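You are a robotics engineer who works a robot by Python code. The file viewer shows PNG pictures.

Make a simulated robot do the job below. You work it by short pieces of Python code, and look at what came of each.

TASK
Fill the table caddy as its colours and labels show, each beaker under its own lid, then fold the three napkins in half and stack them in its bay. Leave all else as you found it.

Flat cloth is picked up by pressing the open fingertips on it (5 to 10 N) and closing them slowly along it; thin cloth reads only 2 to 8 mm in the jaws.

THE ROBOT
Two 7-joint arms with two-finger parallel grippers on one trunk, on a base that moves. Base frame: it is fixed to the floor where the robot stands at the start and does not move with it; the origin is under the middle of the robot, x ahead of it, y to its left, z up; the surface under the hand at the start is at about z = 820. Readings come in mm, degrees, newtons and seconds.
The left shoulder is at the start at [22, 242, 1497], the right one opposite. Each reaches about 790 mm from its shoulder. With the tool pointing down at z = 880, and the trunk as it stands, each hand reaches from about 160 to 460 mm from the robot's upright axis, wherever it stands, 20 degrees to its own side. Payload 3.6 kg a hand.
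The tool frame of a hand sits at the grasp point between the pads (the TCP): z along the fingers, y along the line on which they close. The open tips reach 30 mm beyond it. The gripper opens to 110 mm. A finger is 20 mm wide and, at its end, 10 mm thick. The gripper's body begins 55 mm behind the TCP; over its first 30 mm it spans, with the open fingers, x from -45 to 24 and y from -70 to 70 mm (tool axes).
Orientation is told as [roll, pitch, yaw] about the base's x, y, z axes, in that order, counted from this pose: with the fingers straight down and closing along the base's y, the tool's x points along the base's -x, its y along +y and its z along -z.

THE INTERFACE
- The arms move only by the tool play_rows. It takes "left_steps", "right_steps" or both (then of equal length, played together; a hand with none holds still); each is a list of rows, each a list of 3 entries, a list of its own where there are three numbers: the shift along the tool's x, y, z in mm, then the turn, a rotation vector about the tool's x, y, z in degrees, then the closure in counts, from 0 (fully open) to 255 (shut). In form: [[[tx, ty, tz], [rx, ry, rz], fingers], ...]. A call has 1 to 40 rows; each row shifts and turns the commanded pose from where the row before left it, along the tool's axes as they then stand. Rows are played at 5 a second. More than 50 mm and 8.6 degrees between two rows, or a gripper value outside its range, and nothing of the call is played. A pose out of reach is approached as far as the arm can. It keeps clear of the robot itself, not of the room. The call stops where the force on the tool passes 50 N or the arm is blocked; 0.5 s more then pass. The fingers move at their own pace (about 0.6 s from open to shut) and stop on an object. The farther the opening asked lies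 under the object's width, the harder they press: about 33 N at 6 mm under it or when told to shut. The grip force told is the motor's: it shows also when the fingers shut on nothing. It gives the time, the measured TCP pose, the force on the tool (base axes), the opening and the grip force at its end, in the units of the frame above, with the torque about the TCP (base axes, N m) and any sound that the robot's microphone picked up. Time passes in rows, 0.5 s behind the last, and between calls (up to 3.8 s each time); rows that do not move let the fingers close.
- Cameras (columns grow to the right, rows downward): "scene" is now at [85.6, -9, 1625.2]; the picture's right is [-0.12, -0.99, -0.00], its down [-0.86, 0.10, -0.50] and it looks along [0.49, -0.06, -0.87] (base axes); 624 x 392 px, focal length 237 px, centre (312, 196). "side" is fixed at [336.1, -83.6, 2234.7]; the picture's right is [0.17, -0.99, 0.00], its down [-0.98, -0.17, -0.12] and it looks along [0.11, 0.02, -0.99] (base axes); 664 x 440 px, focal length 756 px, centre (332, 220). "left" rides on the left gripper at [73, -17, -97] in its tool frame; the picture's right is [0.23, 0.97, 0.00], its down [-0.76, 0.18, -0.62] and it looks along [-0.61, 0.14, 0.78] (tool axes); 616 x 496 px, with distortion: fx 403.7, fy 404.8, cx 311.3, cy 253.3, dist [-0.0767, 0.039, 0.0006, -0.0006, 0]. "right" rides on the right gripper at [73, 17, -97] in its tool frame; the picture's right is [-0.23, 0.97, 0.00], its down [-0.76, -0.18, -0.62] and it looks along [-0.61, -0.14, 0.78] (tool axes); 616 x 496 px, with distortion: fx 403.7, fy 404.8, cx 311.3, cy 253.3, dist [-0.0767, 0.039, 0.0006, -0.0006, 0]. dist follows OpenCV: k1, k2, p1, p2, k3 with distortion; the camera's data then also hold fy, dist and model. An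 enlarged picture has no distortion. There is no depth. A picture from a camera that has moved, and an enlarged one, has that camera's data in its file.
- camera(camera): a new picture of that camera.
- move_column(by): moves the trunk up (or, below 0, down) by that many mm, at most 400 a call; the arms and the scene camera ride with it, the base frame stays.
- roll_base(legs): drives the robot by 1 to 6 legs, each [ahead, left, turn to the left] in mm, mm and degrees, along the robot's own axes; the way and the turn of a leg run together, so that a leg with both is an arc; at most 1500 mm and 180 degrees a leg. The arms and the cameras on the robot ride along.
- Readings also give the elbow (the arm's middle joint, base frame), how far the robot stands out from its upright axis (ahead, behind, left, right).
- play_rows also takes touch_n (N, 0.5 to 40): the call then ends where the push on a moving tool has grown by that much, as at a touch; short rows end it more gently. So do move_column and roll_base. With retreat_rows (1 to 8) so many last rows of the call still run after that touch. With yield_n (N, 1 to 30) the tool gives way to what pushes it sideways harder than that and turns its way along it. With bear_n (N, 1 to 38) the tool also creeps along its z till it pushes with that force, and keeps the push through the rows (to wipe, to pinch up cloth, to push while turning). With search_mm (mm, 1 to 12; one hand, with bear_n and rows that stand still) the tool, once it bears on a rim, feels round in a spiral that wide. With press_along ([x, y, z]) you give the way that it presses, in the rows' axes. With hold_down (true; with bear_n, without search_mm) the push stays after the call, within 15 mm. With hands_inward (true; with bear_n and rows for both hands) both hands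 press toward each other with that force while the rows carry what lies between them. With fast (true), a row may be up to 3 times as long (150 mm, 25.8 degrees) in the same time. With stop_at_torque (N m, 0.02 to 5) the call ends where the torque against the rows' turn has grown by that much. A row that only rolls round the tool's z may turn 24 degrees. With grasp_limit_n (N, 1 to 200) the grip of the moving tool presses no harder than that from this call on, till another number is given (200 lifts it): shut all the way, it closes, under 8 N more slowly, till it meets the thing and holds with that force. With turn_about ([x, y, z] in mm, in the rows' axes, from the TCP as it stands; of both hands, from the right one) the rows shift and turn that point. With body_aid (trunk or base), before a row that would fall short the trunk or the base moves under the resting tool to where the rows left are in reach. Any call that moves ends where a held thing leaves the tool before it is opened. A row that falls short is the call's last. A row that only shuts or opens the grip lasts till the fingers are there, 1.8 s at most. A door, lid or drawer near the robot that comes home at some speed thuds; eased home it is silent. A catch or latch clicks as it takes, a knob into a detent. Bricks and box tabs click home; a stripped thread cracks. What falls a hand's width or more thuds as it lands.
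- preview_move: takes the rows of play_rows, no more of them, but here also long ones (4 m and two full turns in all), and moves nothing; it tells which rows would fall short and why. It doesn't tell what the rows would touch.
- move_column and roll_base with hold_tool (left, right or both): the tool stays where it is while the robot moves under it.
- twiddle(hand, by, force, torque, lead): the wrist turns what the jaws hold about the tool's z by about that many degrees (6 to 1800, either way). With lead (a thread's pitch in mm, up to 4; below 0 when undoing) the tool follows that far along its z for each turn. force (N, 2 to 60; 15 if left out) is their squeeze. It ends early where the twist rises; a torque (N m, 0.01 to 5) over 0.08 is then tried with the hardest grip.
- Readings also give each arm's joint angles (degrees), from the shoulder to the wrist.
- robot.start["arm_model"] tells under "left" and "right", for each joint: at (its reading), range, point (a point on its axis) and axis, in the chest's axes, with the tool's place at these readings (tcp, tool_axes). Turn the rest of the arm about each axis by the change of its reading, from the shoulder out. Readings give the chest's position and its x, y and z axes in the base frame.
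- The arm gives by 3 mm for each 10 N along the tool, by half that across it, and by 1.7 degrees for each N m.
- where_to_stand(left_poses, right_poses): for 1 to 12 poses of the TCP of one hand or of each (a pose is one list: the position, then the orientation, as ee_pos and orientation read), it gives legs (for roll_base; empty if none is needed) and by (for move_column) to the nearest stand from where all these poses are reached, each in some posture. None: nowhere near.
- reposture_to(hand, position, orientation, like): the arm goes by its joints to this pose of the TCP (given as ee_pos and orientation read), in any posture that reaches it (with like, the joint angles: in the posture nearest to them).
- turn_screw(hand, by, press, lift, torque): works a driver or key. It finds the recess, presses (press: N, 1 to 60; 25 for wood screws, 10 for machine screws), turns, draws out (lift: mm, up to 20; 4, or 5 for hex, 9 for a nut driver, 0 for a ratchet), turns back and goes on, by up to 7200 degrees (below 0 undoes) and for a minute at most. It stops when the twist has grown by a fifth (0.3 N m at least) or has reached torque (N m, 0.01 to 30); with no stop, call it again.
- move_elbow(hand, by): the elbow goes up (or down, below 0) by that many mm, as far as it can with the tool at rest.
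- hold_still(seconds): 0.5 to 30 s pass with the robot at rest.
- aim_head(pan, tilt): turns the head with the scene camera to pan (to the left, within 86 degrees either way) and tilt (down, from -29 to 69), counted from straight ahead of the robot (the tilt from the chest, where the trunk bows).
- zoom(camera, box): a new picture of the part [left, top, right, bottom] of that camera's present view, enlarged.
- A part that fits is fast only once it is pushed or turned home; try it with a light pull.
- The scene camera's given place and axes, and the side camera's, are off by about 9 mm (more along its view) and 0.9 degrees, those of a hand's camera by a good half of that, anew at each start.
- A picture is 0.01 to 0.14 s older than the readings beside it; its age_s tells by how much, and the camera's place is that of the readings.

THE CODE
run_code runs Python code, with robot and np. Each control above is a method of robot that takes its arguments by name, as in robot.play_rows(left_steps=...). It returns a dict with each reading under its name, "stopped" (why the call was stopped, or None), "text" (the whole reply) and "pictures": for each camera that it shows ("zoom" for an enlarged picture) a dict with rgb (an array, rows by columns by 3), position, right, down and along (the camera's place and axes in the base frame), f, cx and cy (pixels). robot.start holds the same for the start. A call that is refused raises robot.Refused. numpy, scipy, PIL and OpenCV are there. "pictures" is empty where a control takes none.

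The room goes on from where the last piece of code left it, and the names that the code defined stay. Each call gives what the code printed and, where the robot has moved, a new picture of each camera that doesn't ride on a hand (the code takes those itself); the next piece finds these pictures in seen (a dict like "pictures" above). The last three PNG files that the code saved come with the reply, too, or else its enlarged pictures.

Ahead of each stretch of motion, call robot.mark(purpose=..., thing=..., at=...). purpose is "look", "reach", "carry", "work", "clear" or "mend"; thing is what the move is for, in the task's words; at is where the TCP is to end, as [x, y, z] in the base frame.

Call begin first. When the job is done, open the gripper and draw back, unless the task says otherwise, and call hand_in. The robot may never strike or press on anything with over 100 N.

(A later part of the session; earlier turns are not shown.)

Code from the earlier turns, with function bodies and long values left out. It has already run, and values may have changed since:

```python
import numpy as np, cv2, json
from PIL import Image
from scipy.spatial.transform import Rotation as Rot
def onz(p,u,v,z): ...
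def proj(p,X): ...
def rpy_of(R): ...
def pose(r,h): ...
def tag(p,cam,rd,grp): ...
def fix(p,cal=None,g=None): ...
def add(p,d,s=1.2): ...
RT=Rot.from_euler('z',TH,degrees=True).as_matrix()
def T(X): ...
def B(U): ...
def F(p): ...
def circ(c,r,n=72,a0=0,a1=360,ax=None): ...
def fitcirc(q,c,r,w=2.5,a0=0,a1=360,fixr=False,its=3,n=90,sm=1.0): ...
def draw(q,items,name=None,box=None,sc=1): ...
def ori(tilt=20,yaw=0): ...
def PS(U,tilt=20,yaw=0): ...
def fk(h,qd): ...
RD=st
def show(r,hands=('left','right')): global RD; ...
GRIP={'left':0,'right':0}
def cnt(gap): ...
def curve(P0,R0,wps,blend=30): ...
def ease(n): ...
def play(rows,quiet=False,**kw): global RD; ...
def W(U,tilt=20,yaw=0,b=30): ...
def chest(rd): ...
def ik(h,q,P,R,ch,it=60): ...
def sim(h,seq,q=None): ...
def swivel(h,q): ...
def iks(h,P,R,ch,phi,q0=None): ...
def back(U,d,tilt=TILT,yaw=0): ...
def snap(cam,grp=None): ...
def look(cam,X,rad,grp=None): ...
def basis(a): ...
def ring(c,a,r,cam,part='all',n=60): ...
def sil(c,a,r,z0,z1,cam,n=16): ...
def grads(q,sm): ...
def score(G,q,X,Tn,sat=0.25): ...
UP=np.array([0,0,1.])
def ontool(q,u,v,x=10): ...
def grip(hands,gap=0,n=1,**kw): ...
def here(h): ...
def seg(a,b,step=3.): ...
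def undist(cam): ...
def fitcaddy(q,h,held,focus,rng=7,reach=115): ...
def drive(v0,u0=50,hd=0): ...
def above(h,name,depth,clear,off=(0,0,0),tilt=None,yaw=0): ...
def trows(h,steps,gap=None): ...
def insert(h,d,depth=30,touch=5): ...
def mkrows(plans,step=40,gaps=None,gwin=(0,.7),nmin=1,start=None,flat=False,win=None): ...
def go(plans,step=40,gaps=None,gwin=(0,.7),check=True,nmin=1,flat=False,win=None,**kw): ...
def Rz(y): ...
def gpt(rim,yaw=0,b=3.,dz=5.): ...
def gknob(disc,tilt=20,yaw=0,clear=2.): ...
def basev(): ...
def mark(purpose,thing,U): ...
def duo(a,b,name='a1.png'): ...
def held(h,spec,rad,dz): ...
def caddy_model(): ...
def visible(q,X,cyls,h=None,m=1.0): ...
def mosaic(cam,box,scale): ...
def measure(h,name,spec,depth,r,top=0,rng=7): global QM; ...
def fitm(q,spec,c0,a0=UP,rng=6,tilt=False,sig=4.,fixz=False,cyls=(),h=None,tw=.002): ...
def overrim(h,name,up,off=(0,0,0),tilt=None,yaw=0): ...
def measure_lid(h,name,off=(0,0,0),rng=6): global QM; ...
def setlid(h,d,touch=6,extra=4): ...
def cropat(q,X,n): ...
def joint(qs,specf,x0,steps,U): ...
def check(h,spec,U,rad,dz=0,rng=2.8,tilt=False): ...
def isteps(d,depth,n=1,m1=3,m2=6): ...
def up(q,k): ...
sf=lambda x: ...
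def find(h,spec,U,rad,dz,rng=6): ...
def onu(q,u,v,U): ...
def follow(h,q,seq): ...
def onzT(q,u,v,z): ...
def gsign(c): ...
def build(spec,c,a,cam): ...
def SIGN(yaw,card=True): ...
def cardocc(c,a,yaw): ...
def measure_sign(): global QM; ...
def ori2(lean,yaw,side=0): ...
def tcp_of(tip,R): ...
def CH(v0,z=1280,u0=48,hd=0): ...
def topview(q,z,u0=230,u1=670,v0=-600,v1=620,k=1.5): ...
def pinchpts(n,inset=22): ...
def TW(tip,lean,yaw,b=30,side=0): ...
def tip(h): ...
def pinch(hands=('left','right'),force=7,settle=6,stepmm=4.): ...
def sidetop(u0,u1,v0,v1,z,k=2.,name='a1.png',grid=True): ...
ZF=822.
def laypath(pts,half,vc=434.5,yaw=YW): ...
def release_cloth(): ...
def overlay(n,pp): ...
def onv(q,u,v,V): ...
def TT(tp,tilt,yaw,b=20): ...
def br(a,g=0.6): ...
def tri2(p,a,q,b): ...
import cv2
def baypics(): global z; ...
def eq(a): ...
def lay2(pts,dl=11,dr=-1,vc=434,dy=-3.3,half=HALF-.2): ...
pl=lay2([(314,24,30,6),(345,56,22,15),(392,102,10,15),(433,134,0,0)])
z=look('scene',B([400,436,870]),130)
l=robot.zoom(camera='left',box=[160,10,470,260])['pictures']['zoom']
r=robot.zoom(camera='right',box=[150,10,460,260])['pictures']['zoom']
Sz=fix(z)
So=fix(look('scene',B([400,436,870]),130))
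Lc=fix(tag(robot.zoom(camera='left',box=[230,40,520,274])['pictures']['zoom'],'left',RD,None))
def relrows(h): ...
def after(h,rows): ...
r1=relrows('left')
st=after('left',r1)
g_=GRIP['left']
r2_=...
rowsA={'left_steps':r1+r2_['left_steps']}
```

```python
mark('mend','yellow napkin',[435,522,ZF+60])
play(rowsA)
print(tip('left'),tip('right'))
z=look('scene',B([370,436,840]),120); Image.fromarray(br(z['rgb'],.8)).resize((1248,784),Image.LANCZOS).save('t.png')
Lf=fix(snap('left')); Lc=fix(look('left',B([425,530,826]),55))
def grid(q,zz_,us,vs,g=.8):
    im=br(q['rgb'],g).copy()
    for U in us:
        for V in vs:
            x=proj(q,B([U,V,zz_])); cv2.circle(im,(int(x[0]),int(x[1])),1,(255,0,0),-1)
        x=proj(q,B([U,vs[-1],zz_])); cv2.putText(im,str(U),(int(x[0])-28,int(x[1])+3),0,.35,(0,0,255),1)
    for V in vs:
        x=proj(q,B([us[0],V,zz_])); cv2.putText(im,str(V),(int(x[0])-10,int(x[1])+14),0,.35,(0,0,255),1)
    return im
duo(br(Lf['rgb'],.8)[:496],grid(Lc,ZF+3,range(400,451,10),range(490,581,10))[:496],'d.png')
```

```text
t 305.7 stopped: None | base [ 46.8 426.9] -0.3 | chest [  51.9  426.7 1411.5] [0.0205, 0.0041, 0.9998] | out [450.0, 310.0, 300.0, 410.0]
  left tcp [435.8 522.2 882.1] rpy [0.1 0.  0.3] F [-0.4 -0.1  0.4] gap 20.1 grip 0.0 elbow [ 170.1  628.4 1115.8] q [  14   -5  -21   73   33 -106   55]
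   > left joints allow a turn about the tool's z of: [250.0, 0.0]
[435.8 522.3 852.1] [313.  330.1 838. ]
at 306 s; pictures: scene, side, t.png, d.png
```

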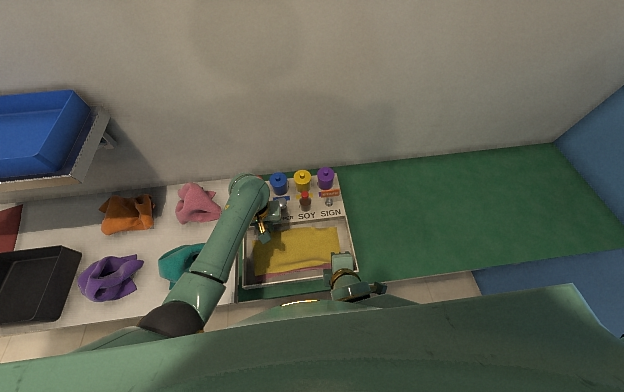

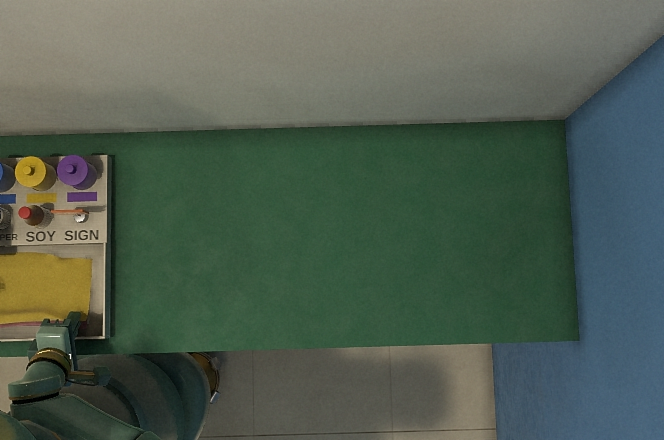

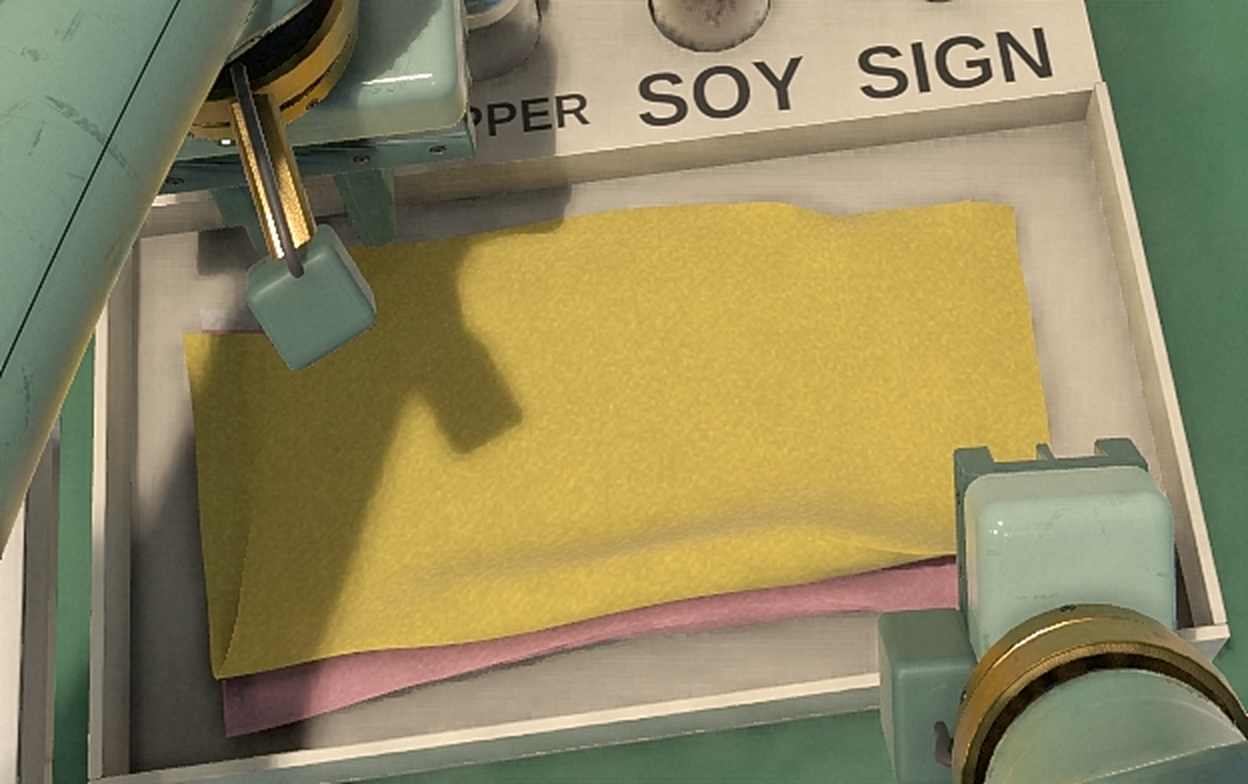

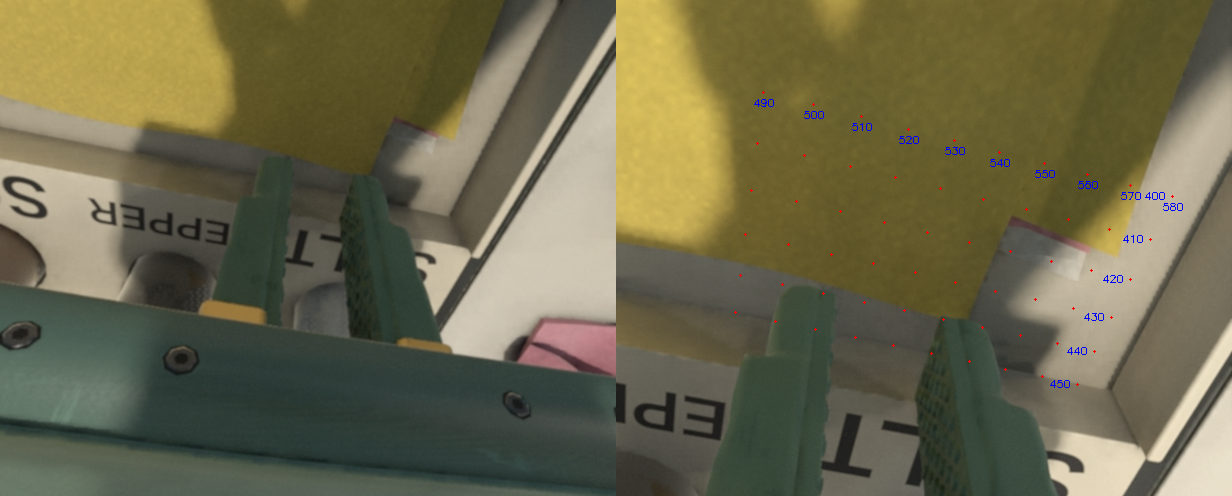

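```python
mark('mend','yellow napkin',[435.3,520.5,ZF+33])
go({'left':[TT([435,520.5,ZF+12],0,0,4),TT([435,520.5,ZF+1],0,0,0)]},step=6,gaps={'left':30},gwin=(0,.4),touch_n=3)
print(tip('left'))
Lc=fix(look('left',B([425,530,826]),55)); im1=grid(Lc,ZF+3,range(400,451,10),range(490,581,10))[:496]
Image.fromarray(im1).save('d.png')
```

```text
t 307.8 stopped: stopped in row 7 (left hand): the force on the tool changed by as much as was asked; the commanded pose now lies on the row's line, as far along as the tool got | base [ 46.8 426.9] -0.3 | chest [  51.6  426.8 1411.5] [0.0202, 0.0041, 0.9998] | out [450.0, 310.0, 300.0, 410.0]
  left tcp [435.8 520.8 856.9] rpy [ 0.1  0.1 -0.2] F [0.1 0.1 1.6] gap 29.9 grip 0.0 elbow [ 177.9  631.  1119. ] q [ 16  -5 -23  66  31 -98  53]
   > left joints allow a turn about the tool's z of: [250.0, -10.0]
   > stopped in row 7 (left hand): the force on the tool changed by as much as was asked; the commanded pose now lies on the row's line, as far along as the tool got
[435.8 520.8 826.9]
at 308 s; pictures: scene, side, d.png
```

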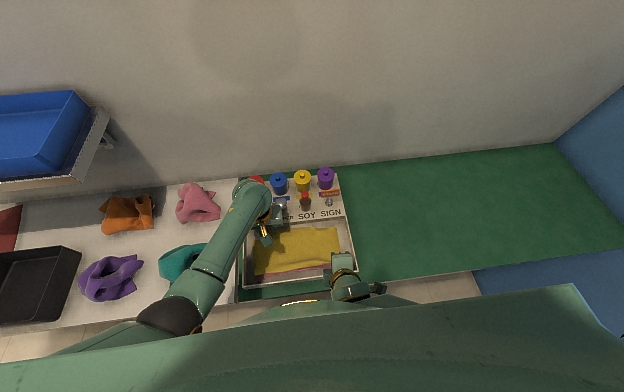

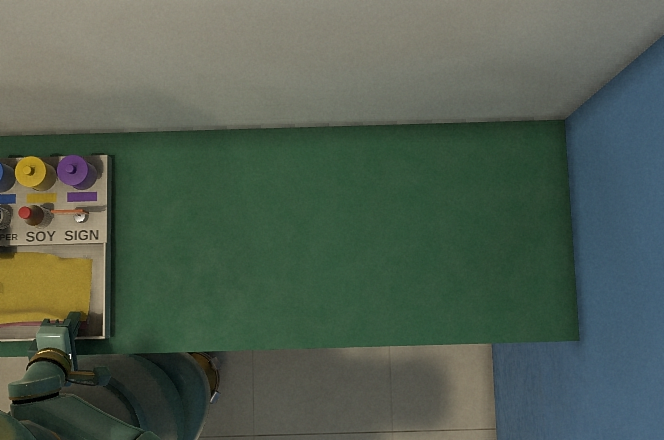

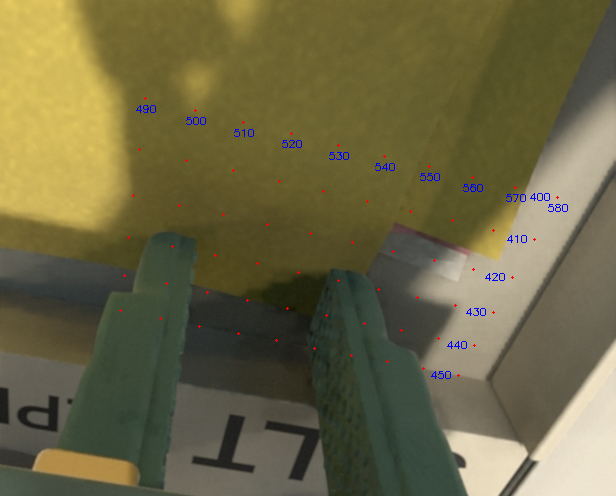

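```python
mark('mend','yellow napkin',[435.8,520.8,ZF+34])
pinch(hands=('left',),force=6,settle=4)
z=look('scene',B([370,436,840]),120); Image.fromarray(br(z['rgb'],.8)).resize((1248,784),Image.LANCZOS).save('t.png')
Lf=fix(snap('left')); Lc=fix(look('left',B([425,530,826]),55))
duo(br(Lf['rgb'],.7)[:496],grid(Lc,ZF+3,range(400,451,10),range(490,581,10),.7)[:496],'d.png')
```

```text
t 311.6 stopped: None | base [ 46.8 426.9] -0.3 | chest [  51.4  426.7 1411.5] [0.0201, 0.004, 0.9998] | out [450.0, 310.0, 300.0, 410.0]
  left tcp [435.6 520.2 856.4] rpy [ 0.1  0.1 -0.2] F [ 0.2 -0.1  6.5] gap 0.0 grip 25.2 elbow [ 177.3  629.8 1118.9] q [ 16  -5 -23  66  31 -98  53]
   > left joints allow a turn about the tool's z of: [250.0, -10.0]
tips [array([435.5, 520.3, 826.4])]
at 312 s; pictures: scene, side, t.png, d.png
```

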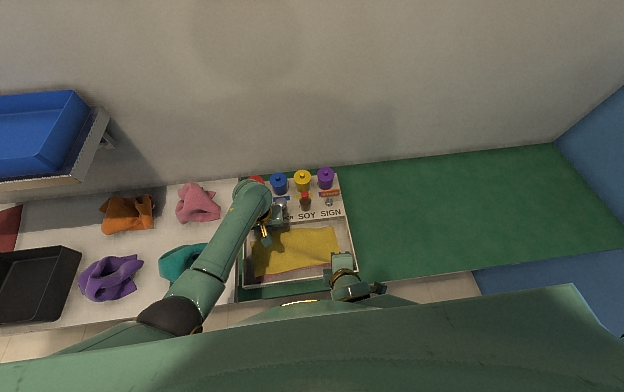

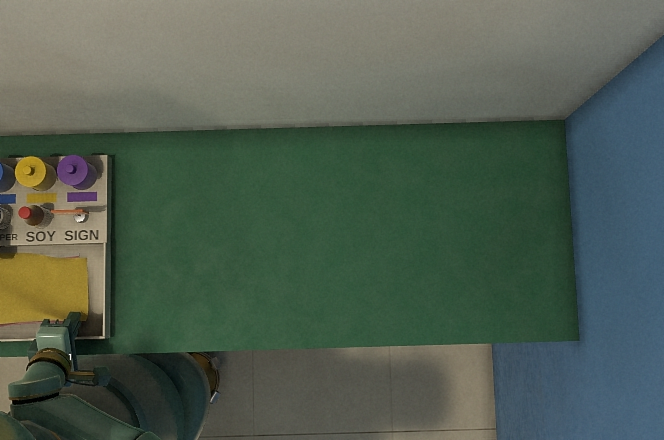

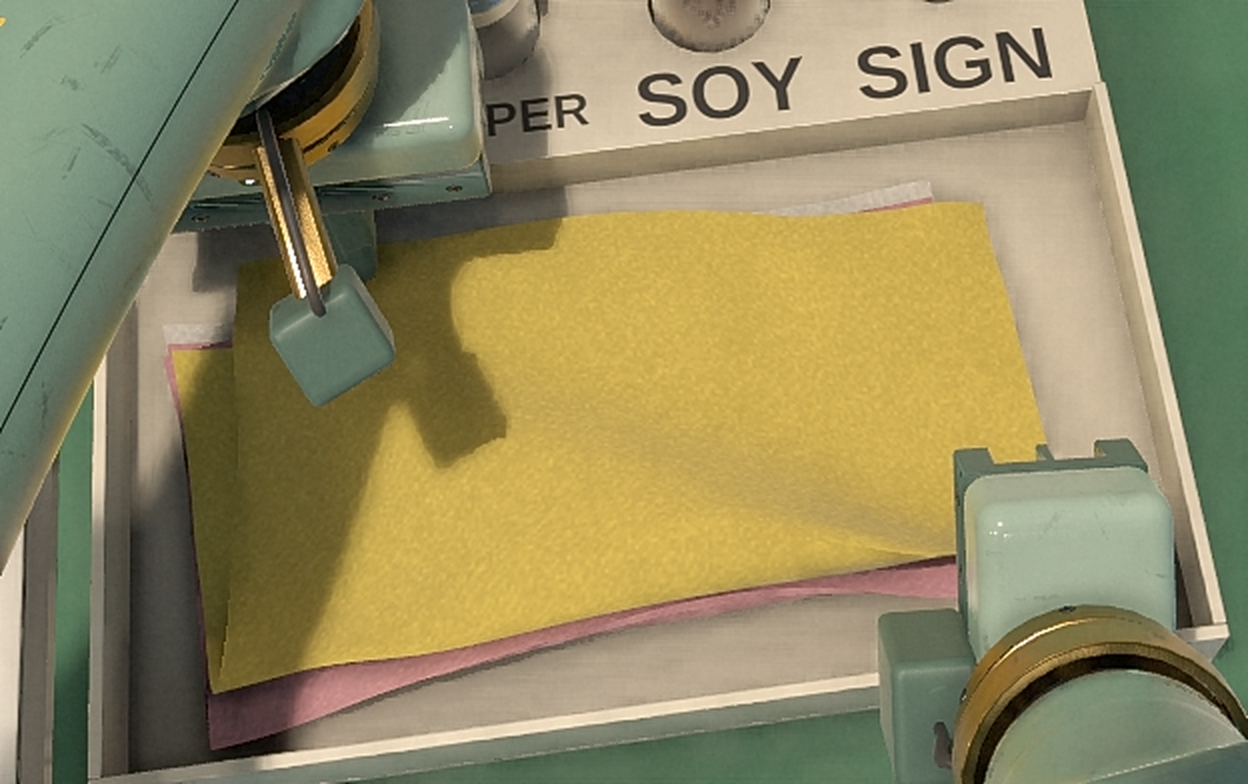

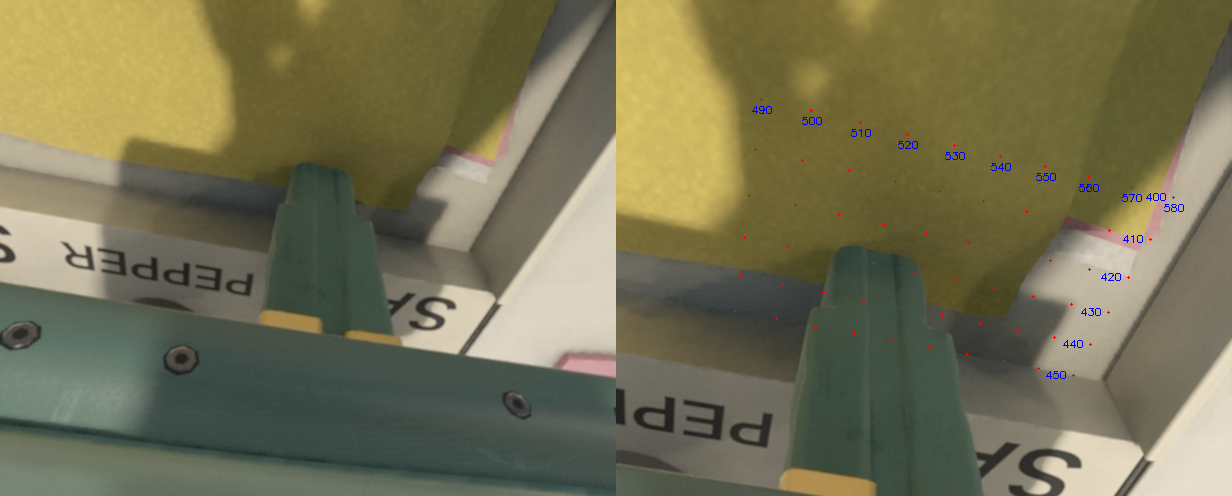

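```python
mark('mend','yellow napkin',[437,529,ZF+34])
go({'left':[TT([435.6,520.5,ZF+11],0,0,2),TT([436.5,529,ZF+12],0,0,0)]},step=4,gaps={'left':30},gwin=(.3,.9))
def ft(h='left'): return T(RD[h+'_force']).round(2),T(RD[h+'_torque']).round(3)
print(tip('left'),ft()); FT0=ft()
z=look('scene',B([370,436,840]),120); Image.fromarray(br(z['rgb'],.8)).resize((1248,784),Image.LANCZOS).save('t.png')
Lf=fix(snap('left')); Lc=fix(look('left',B([425,540,826]),55))
duo(br(Lf['rgb'],.7)[:496],grid(Lc,ZF+3,range(400,451,10),range(490,591,10),.7)[:496],'d.png')
```

```text
t 312.8 stopped: None | base [ 46.8 426.9] -0.3 | chest [  51.9  426.7 1411.5] [0.0204, 0.0041, 0.9998] | out [450.0, 310.0, 300.0, 410.0]
  left tcp [436.3 529.7 862.7] rpy [ 0.  -0.3  0.2] F [-0.1 -0.2  0.3] gap 30.4 grip 0.1 elbow [ 173.5  634.9 1116.2] q [  15   -4  -22   69   32 -100   53]
   > left joints allow a turn about the tool's z of: [250.0, -10.0]
[436.5 529.7 832.7] (array([-0.1, -0.2,  0.3]), array([ 0., -0.,  0.]))
at 313 s; pictures: scene, side, t.png, d.png
```

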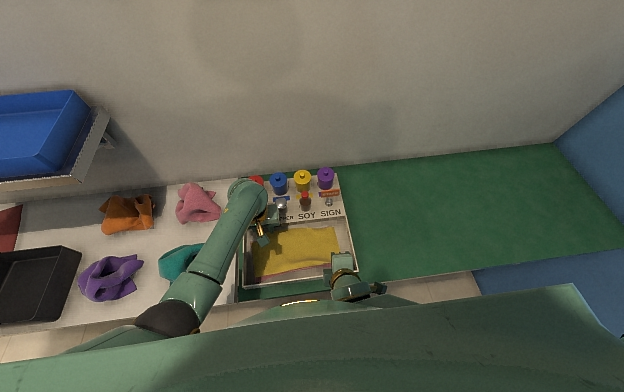

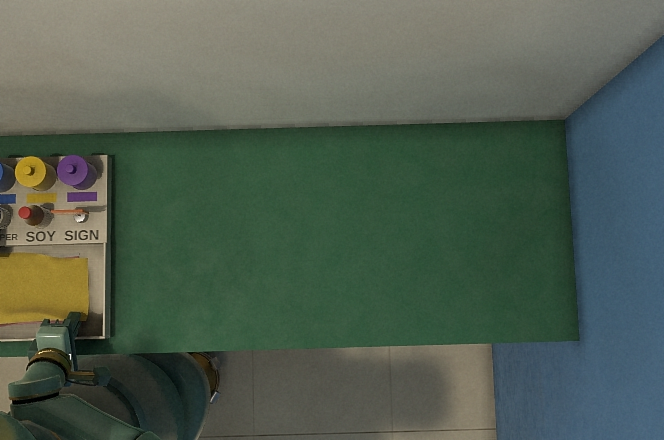

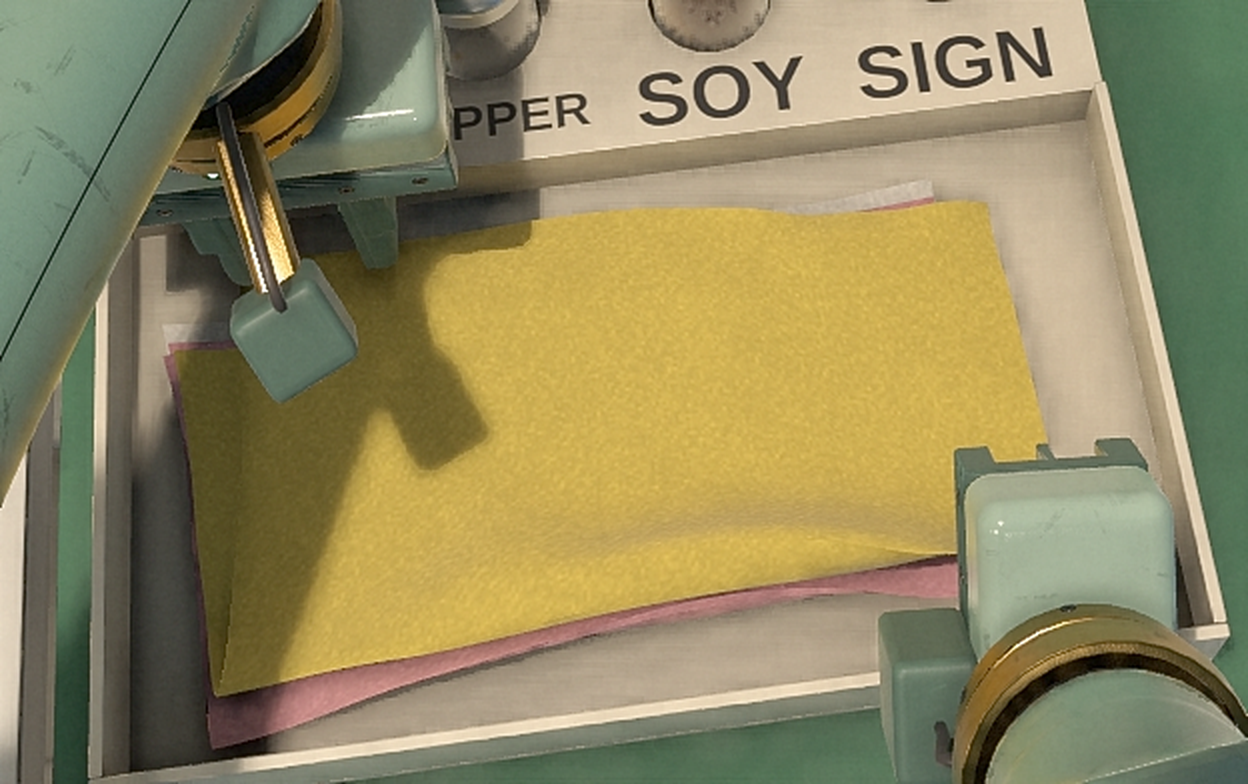

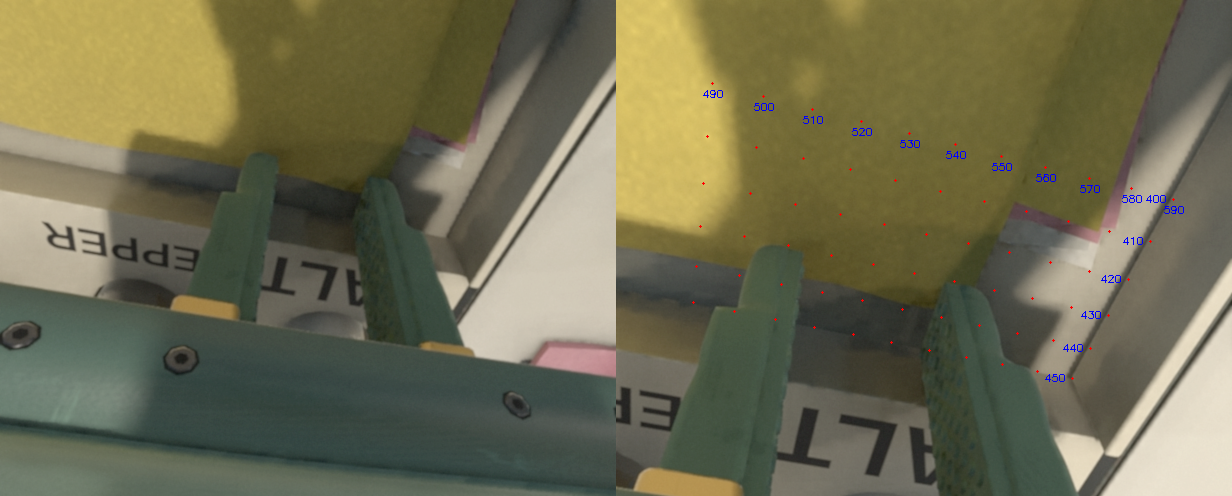

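```python
mark('mend','yellow napkin',[437,528.5,ZF+34])
rows,_=mkrows({'left':[TT([436.8,528.5,ZF+5.5],0,0,0)]},3)
rows['left_steps']+=[[[0,0,0],[0,0,0],GRIP['left']]]*5
play(rows,bear_n=5)
print(tip('left'),ft()); print(RD['text'][:700])
Lc=fix(look('left',B([425,530,826]),45)); Image.fromarray(grid(Lc,ZF+4,range(400,451,10),range(490,581,10),.7)).save('d.png')
```

```text
t 314.4 stopped: None | base [ 46.8 426.9] -0.3 | chest [  51.5  426.8 1411.5] [0.0201, 0.0041, 0.9998] | out [450.0, 310.0, 300.0, 410.0]
  left tcp [436.9 528.2 856.6] rpy [-0.2  0.3  0. ] F [-0.4  1.3  7.2] gap 30.4 grip 0.0 elbow [ 177.5  634.2 1117.9] q [ 16  -4 -22  66  32 -98  52]
   > left joints allow a turn about the tool's z of: [250.0, -10.0]
[436.7 528.1 826.6] (array([-0.4,  1.3,  7.2]), array([-0.1,  0.1, -0. ]))
time: 314.4
left_ee_pos: [319.6, 606.4, 856.6]
left_orientation: [-0.2, 0.3, 11.8]
left_force: [-0.7, 1.2, 7.2]
left_mean force: [-0.78, 0.51, 5.54]
left_torque: [-0.08, 0.06, -0.01]
left_finger_gap: 30.4
left_grip_force: 0.0
left_joint angles: [15.9, -4.3, -21.8, 66.2, 31.9, -98.1, 52.1]
left_elbow: [44.1, 657.1, 1117.9]
right_ee_pos: [221.9, 383.4, 862.7]
right_orientation: [-34.7, -2.3, 98.9]
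right_force: [-0.3, -0.4, 0.5]
right_mean force: [-0.33, -0.44, 0.67]
right_torque: [0.03, 0.03, 0.05]
right_finger_gap: 2.0
right_grip_force: 18.9
right_joint angles: [-2.3, 23.5, -64.0, 99.1, -6.3, -75.6, 11.1]
right_elbow: [46.0, 95.9, 1115.2]
left joints allow a turn about the tool's z of: [250.0
at 314 s; pictures: scene, side, d.png
```

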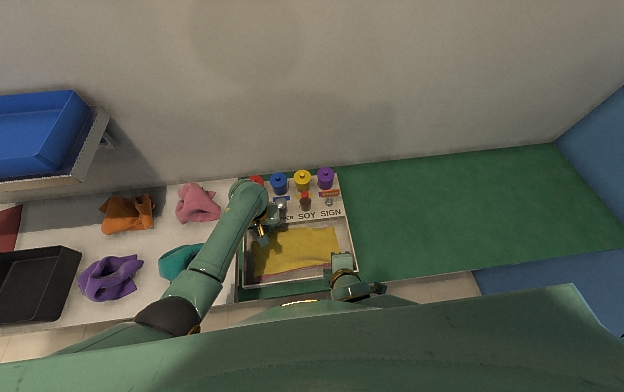

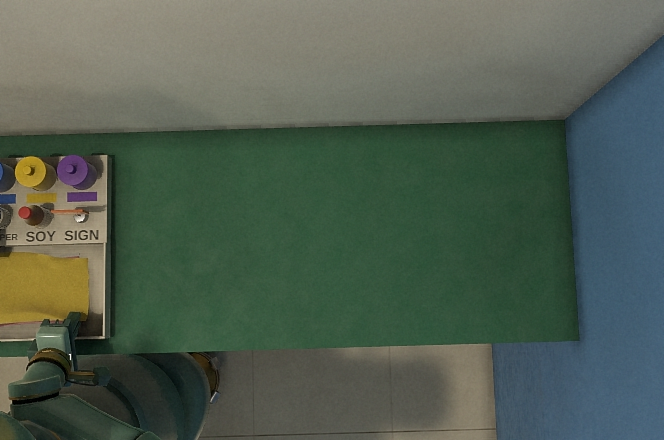

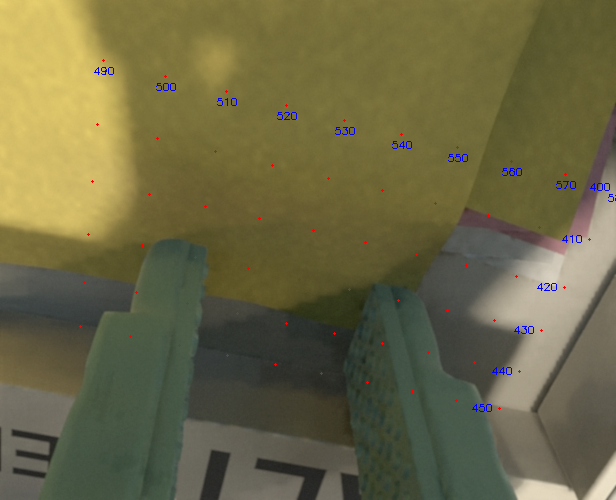

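```python
def loadpt(h='left'):
    F_=T(RD[h+'_force'])-FT0[0]; M=T(RD[h+'_torque'])-FT0[1]
    return 'F',F_.round(1).tolist(),'r_u %.1f r_v %.1f'%(-(M[1]+.03*F_[0])/F_[2]*1e3,(M[0]-.03*F_[1])/F_[2]*1e3)
def tiltrows(ru,rv,n=2,still=3):
    P,R=pose(RD,'left'); w=R.T@B([ru,rv,0])
    return {'left_steps':[[[0,0,0],[float(x) for x in w/n],GRIP['left']]]*n+[[[0,0,0],[0,0,0],GRIP['left']]]*still}
print(loadpt())
play(tiltrows(-1.0,2.0),bear_n=5,turn_about=[0,0,30])
print(tip('left'),loadpt())
```

```text
('F', [-0.3, 1.5, 6.9], 'r_u -11.9 r_v -20.0')
t 315.6 stopped: None | base [ 46.8 426.9] -0.3 | chest [  51.7  426.6 1411.5] [0.0203, 0.004, 0.9998] | out [460.0, 310.0, 300.0, 410.0]
  left tcp [437.8 528.7 856.6] rpy [-0.8  2.1 -0.1] F [ 0.3 -0.1  3.6] gap 30.4 grip 0.1 elbow [ 183.1  631.9 1120. ] q [ 17  -5 -21  65  33 -99  52]
   > left joints allow a turn about the tool's z of: [240.0, -10.0]
[436.7 528.3 826.6] ('F', [0.4, 0.1, 3.3], 'r_u 2.1 r_v 13.2')
at 316 s; pictures: scene, side
```

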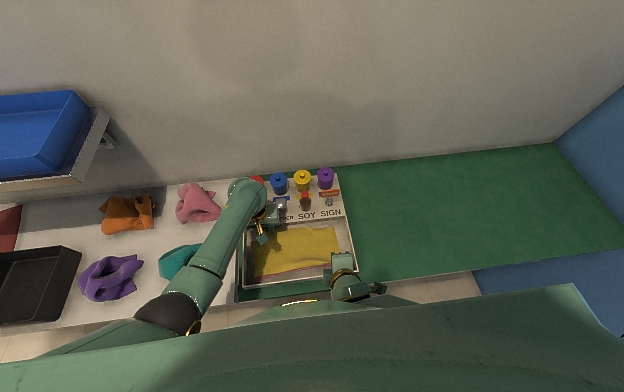

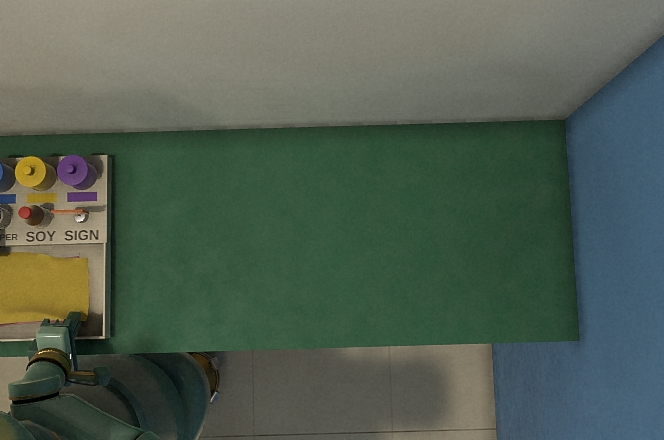

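```python
mark('mend','yellow napkin',[437,517,ZF+34])
rows=tiltrows(.25,0,1,4)
n=8; g0=30
rows['left_steps']+=[[[0,-1.4,0],[0,0,0],cnt(g0*(1-(i+1)/n))] for i in range(n)]+[[[0,0,0],[0,0,0],255]]
play(rows,bear_n=7,grasp_limit_n=200)
print(tip('left'),loadpt())
def cornerpics():
    global z,Lc
    z=look('scene',B([370,436,840]),120); Image.fromarray(br(z['rgb'],.8)).resize((1248,784),Image.LANCZOS).save('t.png')
    Lf=fix(snap('left')); Lc=fix(look('left',B([420,535,826]),55))
    duo(br(Lf['rgb'],.7)[:496],grid(Lc,ZF+5,range(390,451,10),range(490,591,10),.7)[:496],'d.png')
cornerpics()
```

```text
t 318.6 stopped: None | base [ 46.8 426.9] -0.3 | chest [  51.2  426.8 1411.5] [0.02, 0.0041, 0.9998] | out [460.0, 310.0, 300.0, 410.0]
  left tcp [438.1 518.1 856.4] rpy [-0.5  2.1  0.1] F [-0.7  0.9  6.9] gap 0.0 grip 25.9 elbow [ 186.8  625.1 1123. ] q [ 18  -6 -21  63  32 -99  52]
   > left joints allow a turn about the tool's z of: [240.0, -10.0]
[437.  517.8 826.4] ('F', [-0.6, 1.0, 6.6], 'r_u 0.4 r_v -1.1')
at 319 s; pictures: scene, side, t.png, d.png
```

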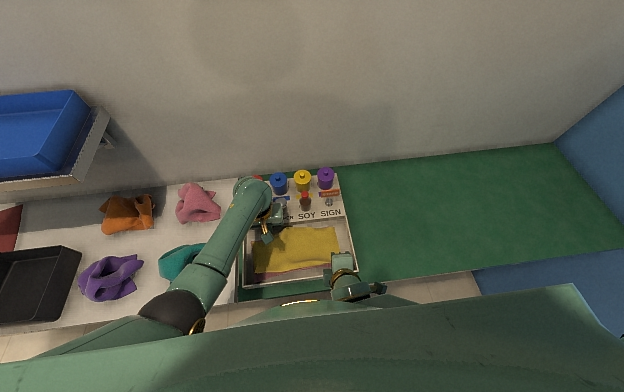

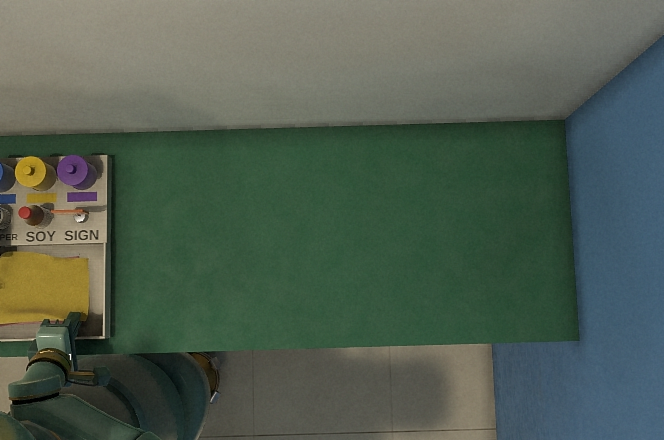

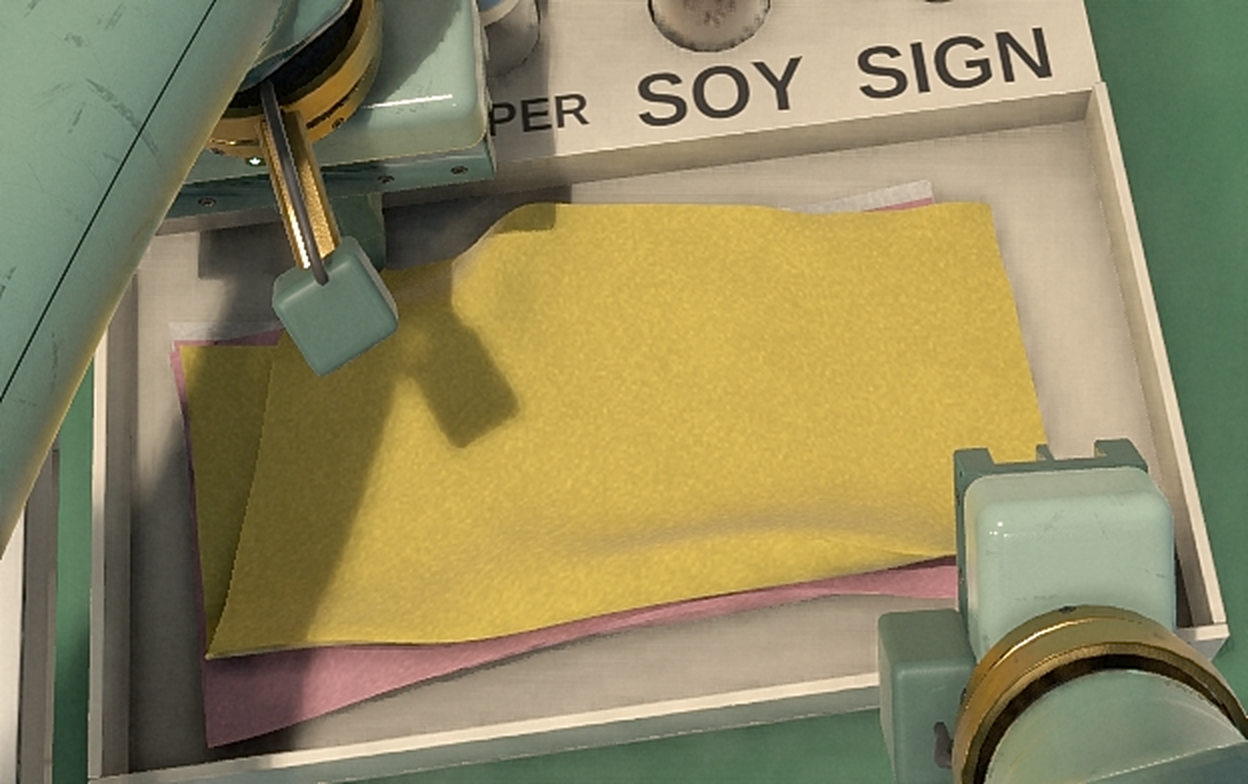

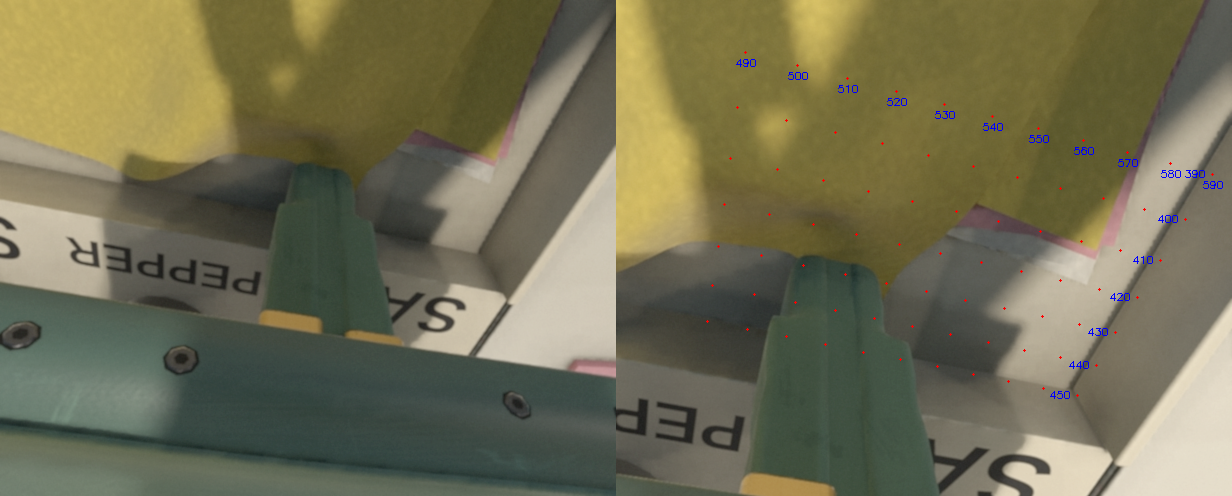

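```python
mark('mend','yellow napkin',[437,544,ZF+34])
play({'left_steps':[[[0,26/5,0],[0,0,0],255]]*5},bear_n=5)
print(tip('left'),loadpt())
def two(pin,drag,zp,dz):
    """tool pose with one fingertip at pin and the other at drag (table u, v), the drag tip dz higher"""
    a=np.array([*pin,zp]); b_=np.array([*drag,zp+dz]); y=a-b_; L=np.linalg.norm(y); y/=L
    zt=np.array([0,0,-1.]); zt-=y*(zt@y); zt/=np.linalg.norm(zt); x=np.cross(y,zt)
    R=RT@np.stack([x,y,zt],1); return (B((a+b_)/2)-30*R[:,2],R,0),L-10
PIN=(397,571); D0=(354,547)
w,g_=two(PIN,D0,ZF+19,1.0); print(g_,rpy_of(w[1]))
mark('mend','yellow napkin',T(w[0]))
go({'left':[TT([434,545,ZF+26],-1,-4,10),(w[0]+np.array([0,0,12.]),w[1],8),w]},step=32,gaps={'left':g_},gwin=(.25,.8))
print(tip('left'),ft()); FT0=ft()
def pinpics():
    global z,Lc
    z=look('scene',B([370,436,840]),120); Image.fromarray(br(z['rgb'],.8)).resize((1248,784),Image.LANCZOS).save('t.png')
    Lf=fix(snap('left')); Lc=fix(look('left',B([365,560,830]),80))
    duo(br(Lf['rgb'],.7)[:496],grid(Lc,ZF+8,range(290,451,20),range(510,591,20),.7)[:496],'d.png')
pinpics()
```

```text
t 320.0 stopped: None | base [ 46.8 426.9] -0.3 | chest [  51.3  426.5 1411.5] [0.0202, 0.0039, 0.9998] | out [460.0, 310.0, 300.0, 410.0]
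  left tcp [438.3 542.7 856.2] rpy [-0.8  2.   0. ] F [ 0.  -1.4  5.6] gap 0.0 grip 25.8 elbow [ 180.6  639.7 1119.1] q [  16   -3  -20   66   34 -100   50]
   > left joints allow a turn about the tool's z of: [240.0, -20.0]
[437.2 542.3 826.2] ('F', [0.1, -1.3, 5.3], 'r_u -3.1 r_v 5.7')
39.25444142409901 [ -1.2   0.  -49. ]
t 323.4 stopped: None | base [ 46.8 426.9] -0.3 | chest [  51.7  426.8 1411.5] [0.0203, 0.0042, 0.9998] | out [390.0, 310.0, 350.0, 410.0]
  left tcp [375.5 560.6 870. ] rpy [ -1.3   0.2 -61. ] F [-0.  -0.1  0.3] gap 38.1 grip 0.1 elbow [ 134.8  709.4 1106.8] q [   8   10  -34   86   47 -106    5]
   > left joints allow a turn about the tool's z of: [200.0, -70.0]
[374.8 560.3 840. ] (array([-0. , -0.1,  0.3]), array([ 0., -0.,  0.]))
at 323 s; pictures: scene, side, t.png, d.png
```

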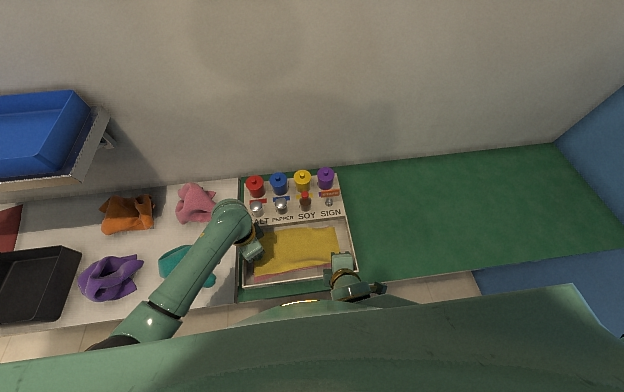

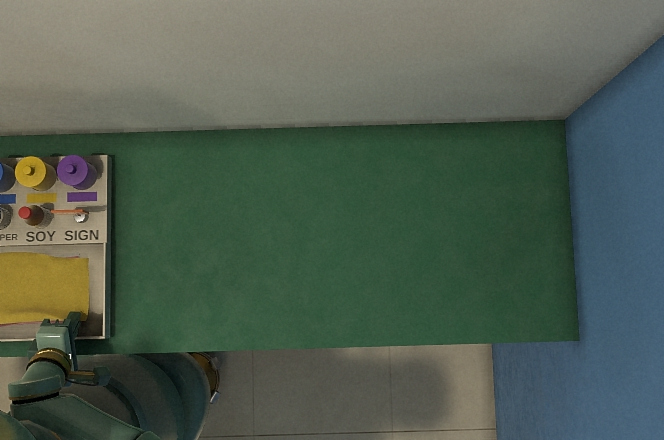

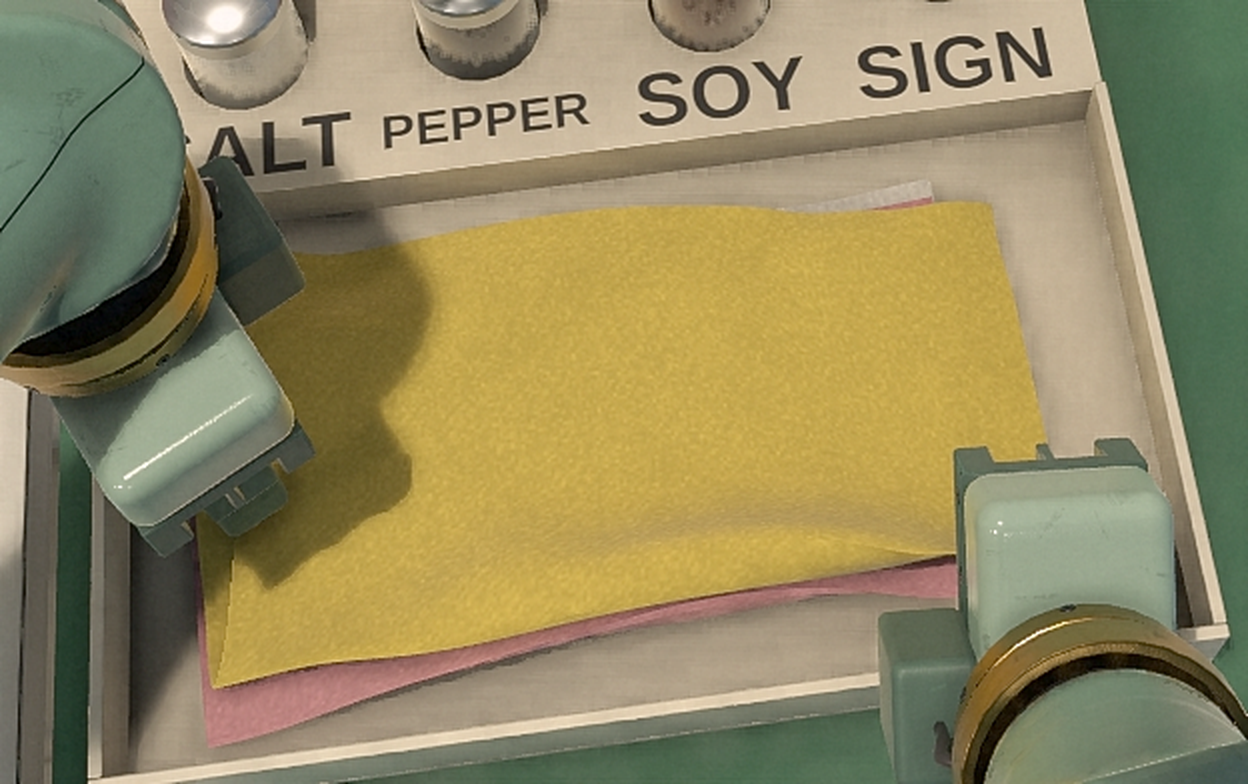

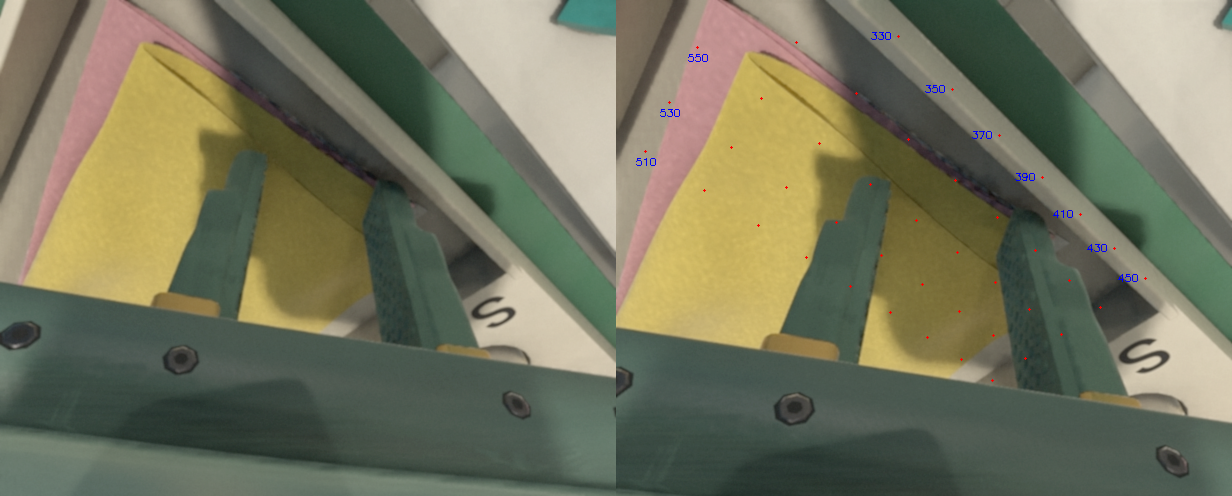

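```python
PIN=(397,567.5); D0=(354,544.5)
w,g_=two(PIN,D0,ZF+11,0.9)
mark('mend','yellow napkin',T(w[0]))
rows,_=mkrows({'left':[w]},4); 
play(rows)
play({'left_steps':[[[0,0,0],[0,0,0],GRIP['left']]]*5},bear_n=6)
def share():
    P,R=pose(RD,'left'); F_=T(RD['left_force'])-FT0[0]; M=T(RD['left_torque'])-FT0[1]; y=T(R[:,1])
    r=np.array([-(M[1]+.03*F_[0])/F_[2],(M[0]-.03*F_[1])/F_[2]])*1e3; L=(RD['left_finger_gap']+10)/2
    return 'F',F_.round(1).tolist(),'along %.1f of %.1f'%(r@y[:2],L),'pin',(tip('left')+y*L).round(1).tolist(),'drag',(tip('left')-y*L).round(1).tolist()
print(share()); pinpics()
```

```text
t 324.1 stopped: None | base [ 46.8 426.9] -0.3 | chest [  51.9  426.4 1411.7] [0.0205, 0.0041, 0.9998] | out [390.0, 310.0, 350.0, 410.0]
  left tcp [375.8 555.6 863.2] rpy [ -1.    0.  -61.8] F [-0.1 -0.1  0.5] gap 38.1 grip 0.0 elbow [ 136.4  707.2 1106.9] q [   9   10  -35   84   46 -103    3]
   > left joints allow a turn about the tool's z of: [200.0, -70.0]
t 325.5 stopped: None | base [ 46.8 426.9] -0.3 | chest [  51.2  426.6 1411.6] [0.02, 0.004, 0.9998] | out [390.0, 310.0, 350.0, 410.0]
  left tcp [375.8 555.8 859.1] rpy [ -0.9  -0.1 -61.8] F [-0.1  0.5  6.6] gap 37.9 grip 0.1 elbow [ 137.3  706.8 1106.9] q [   9   10  -35   84   45 -102    3]
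   > left joints allow a turn about the tool's z of: [200.0, -70.0]
('F', [-0.1, 0.6, 6.3], 'along 5.4 of 23.9', 'pin', [396.5, 566.8, 828.7], 'drag', [354.3, 544.2, 829.5])
at 325 s; pictures: scene, side, t.png, d.png
```

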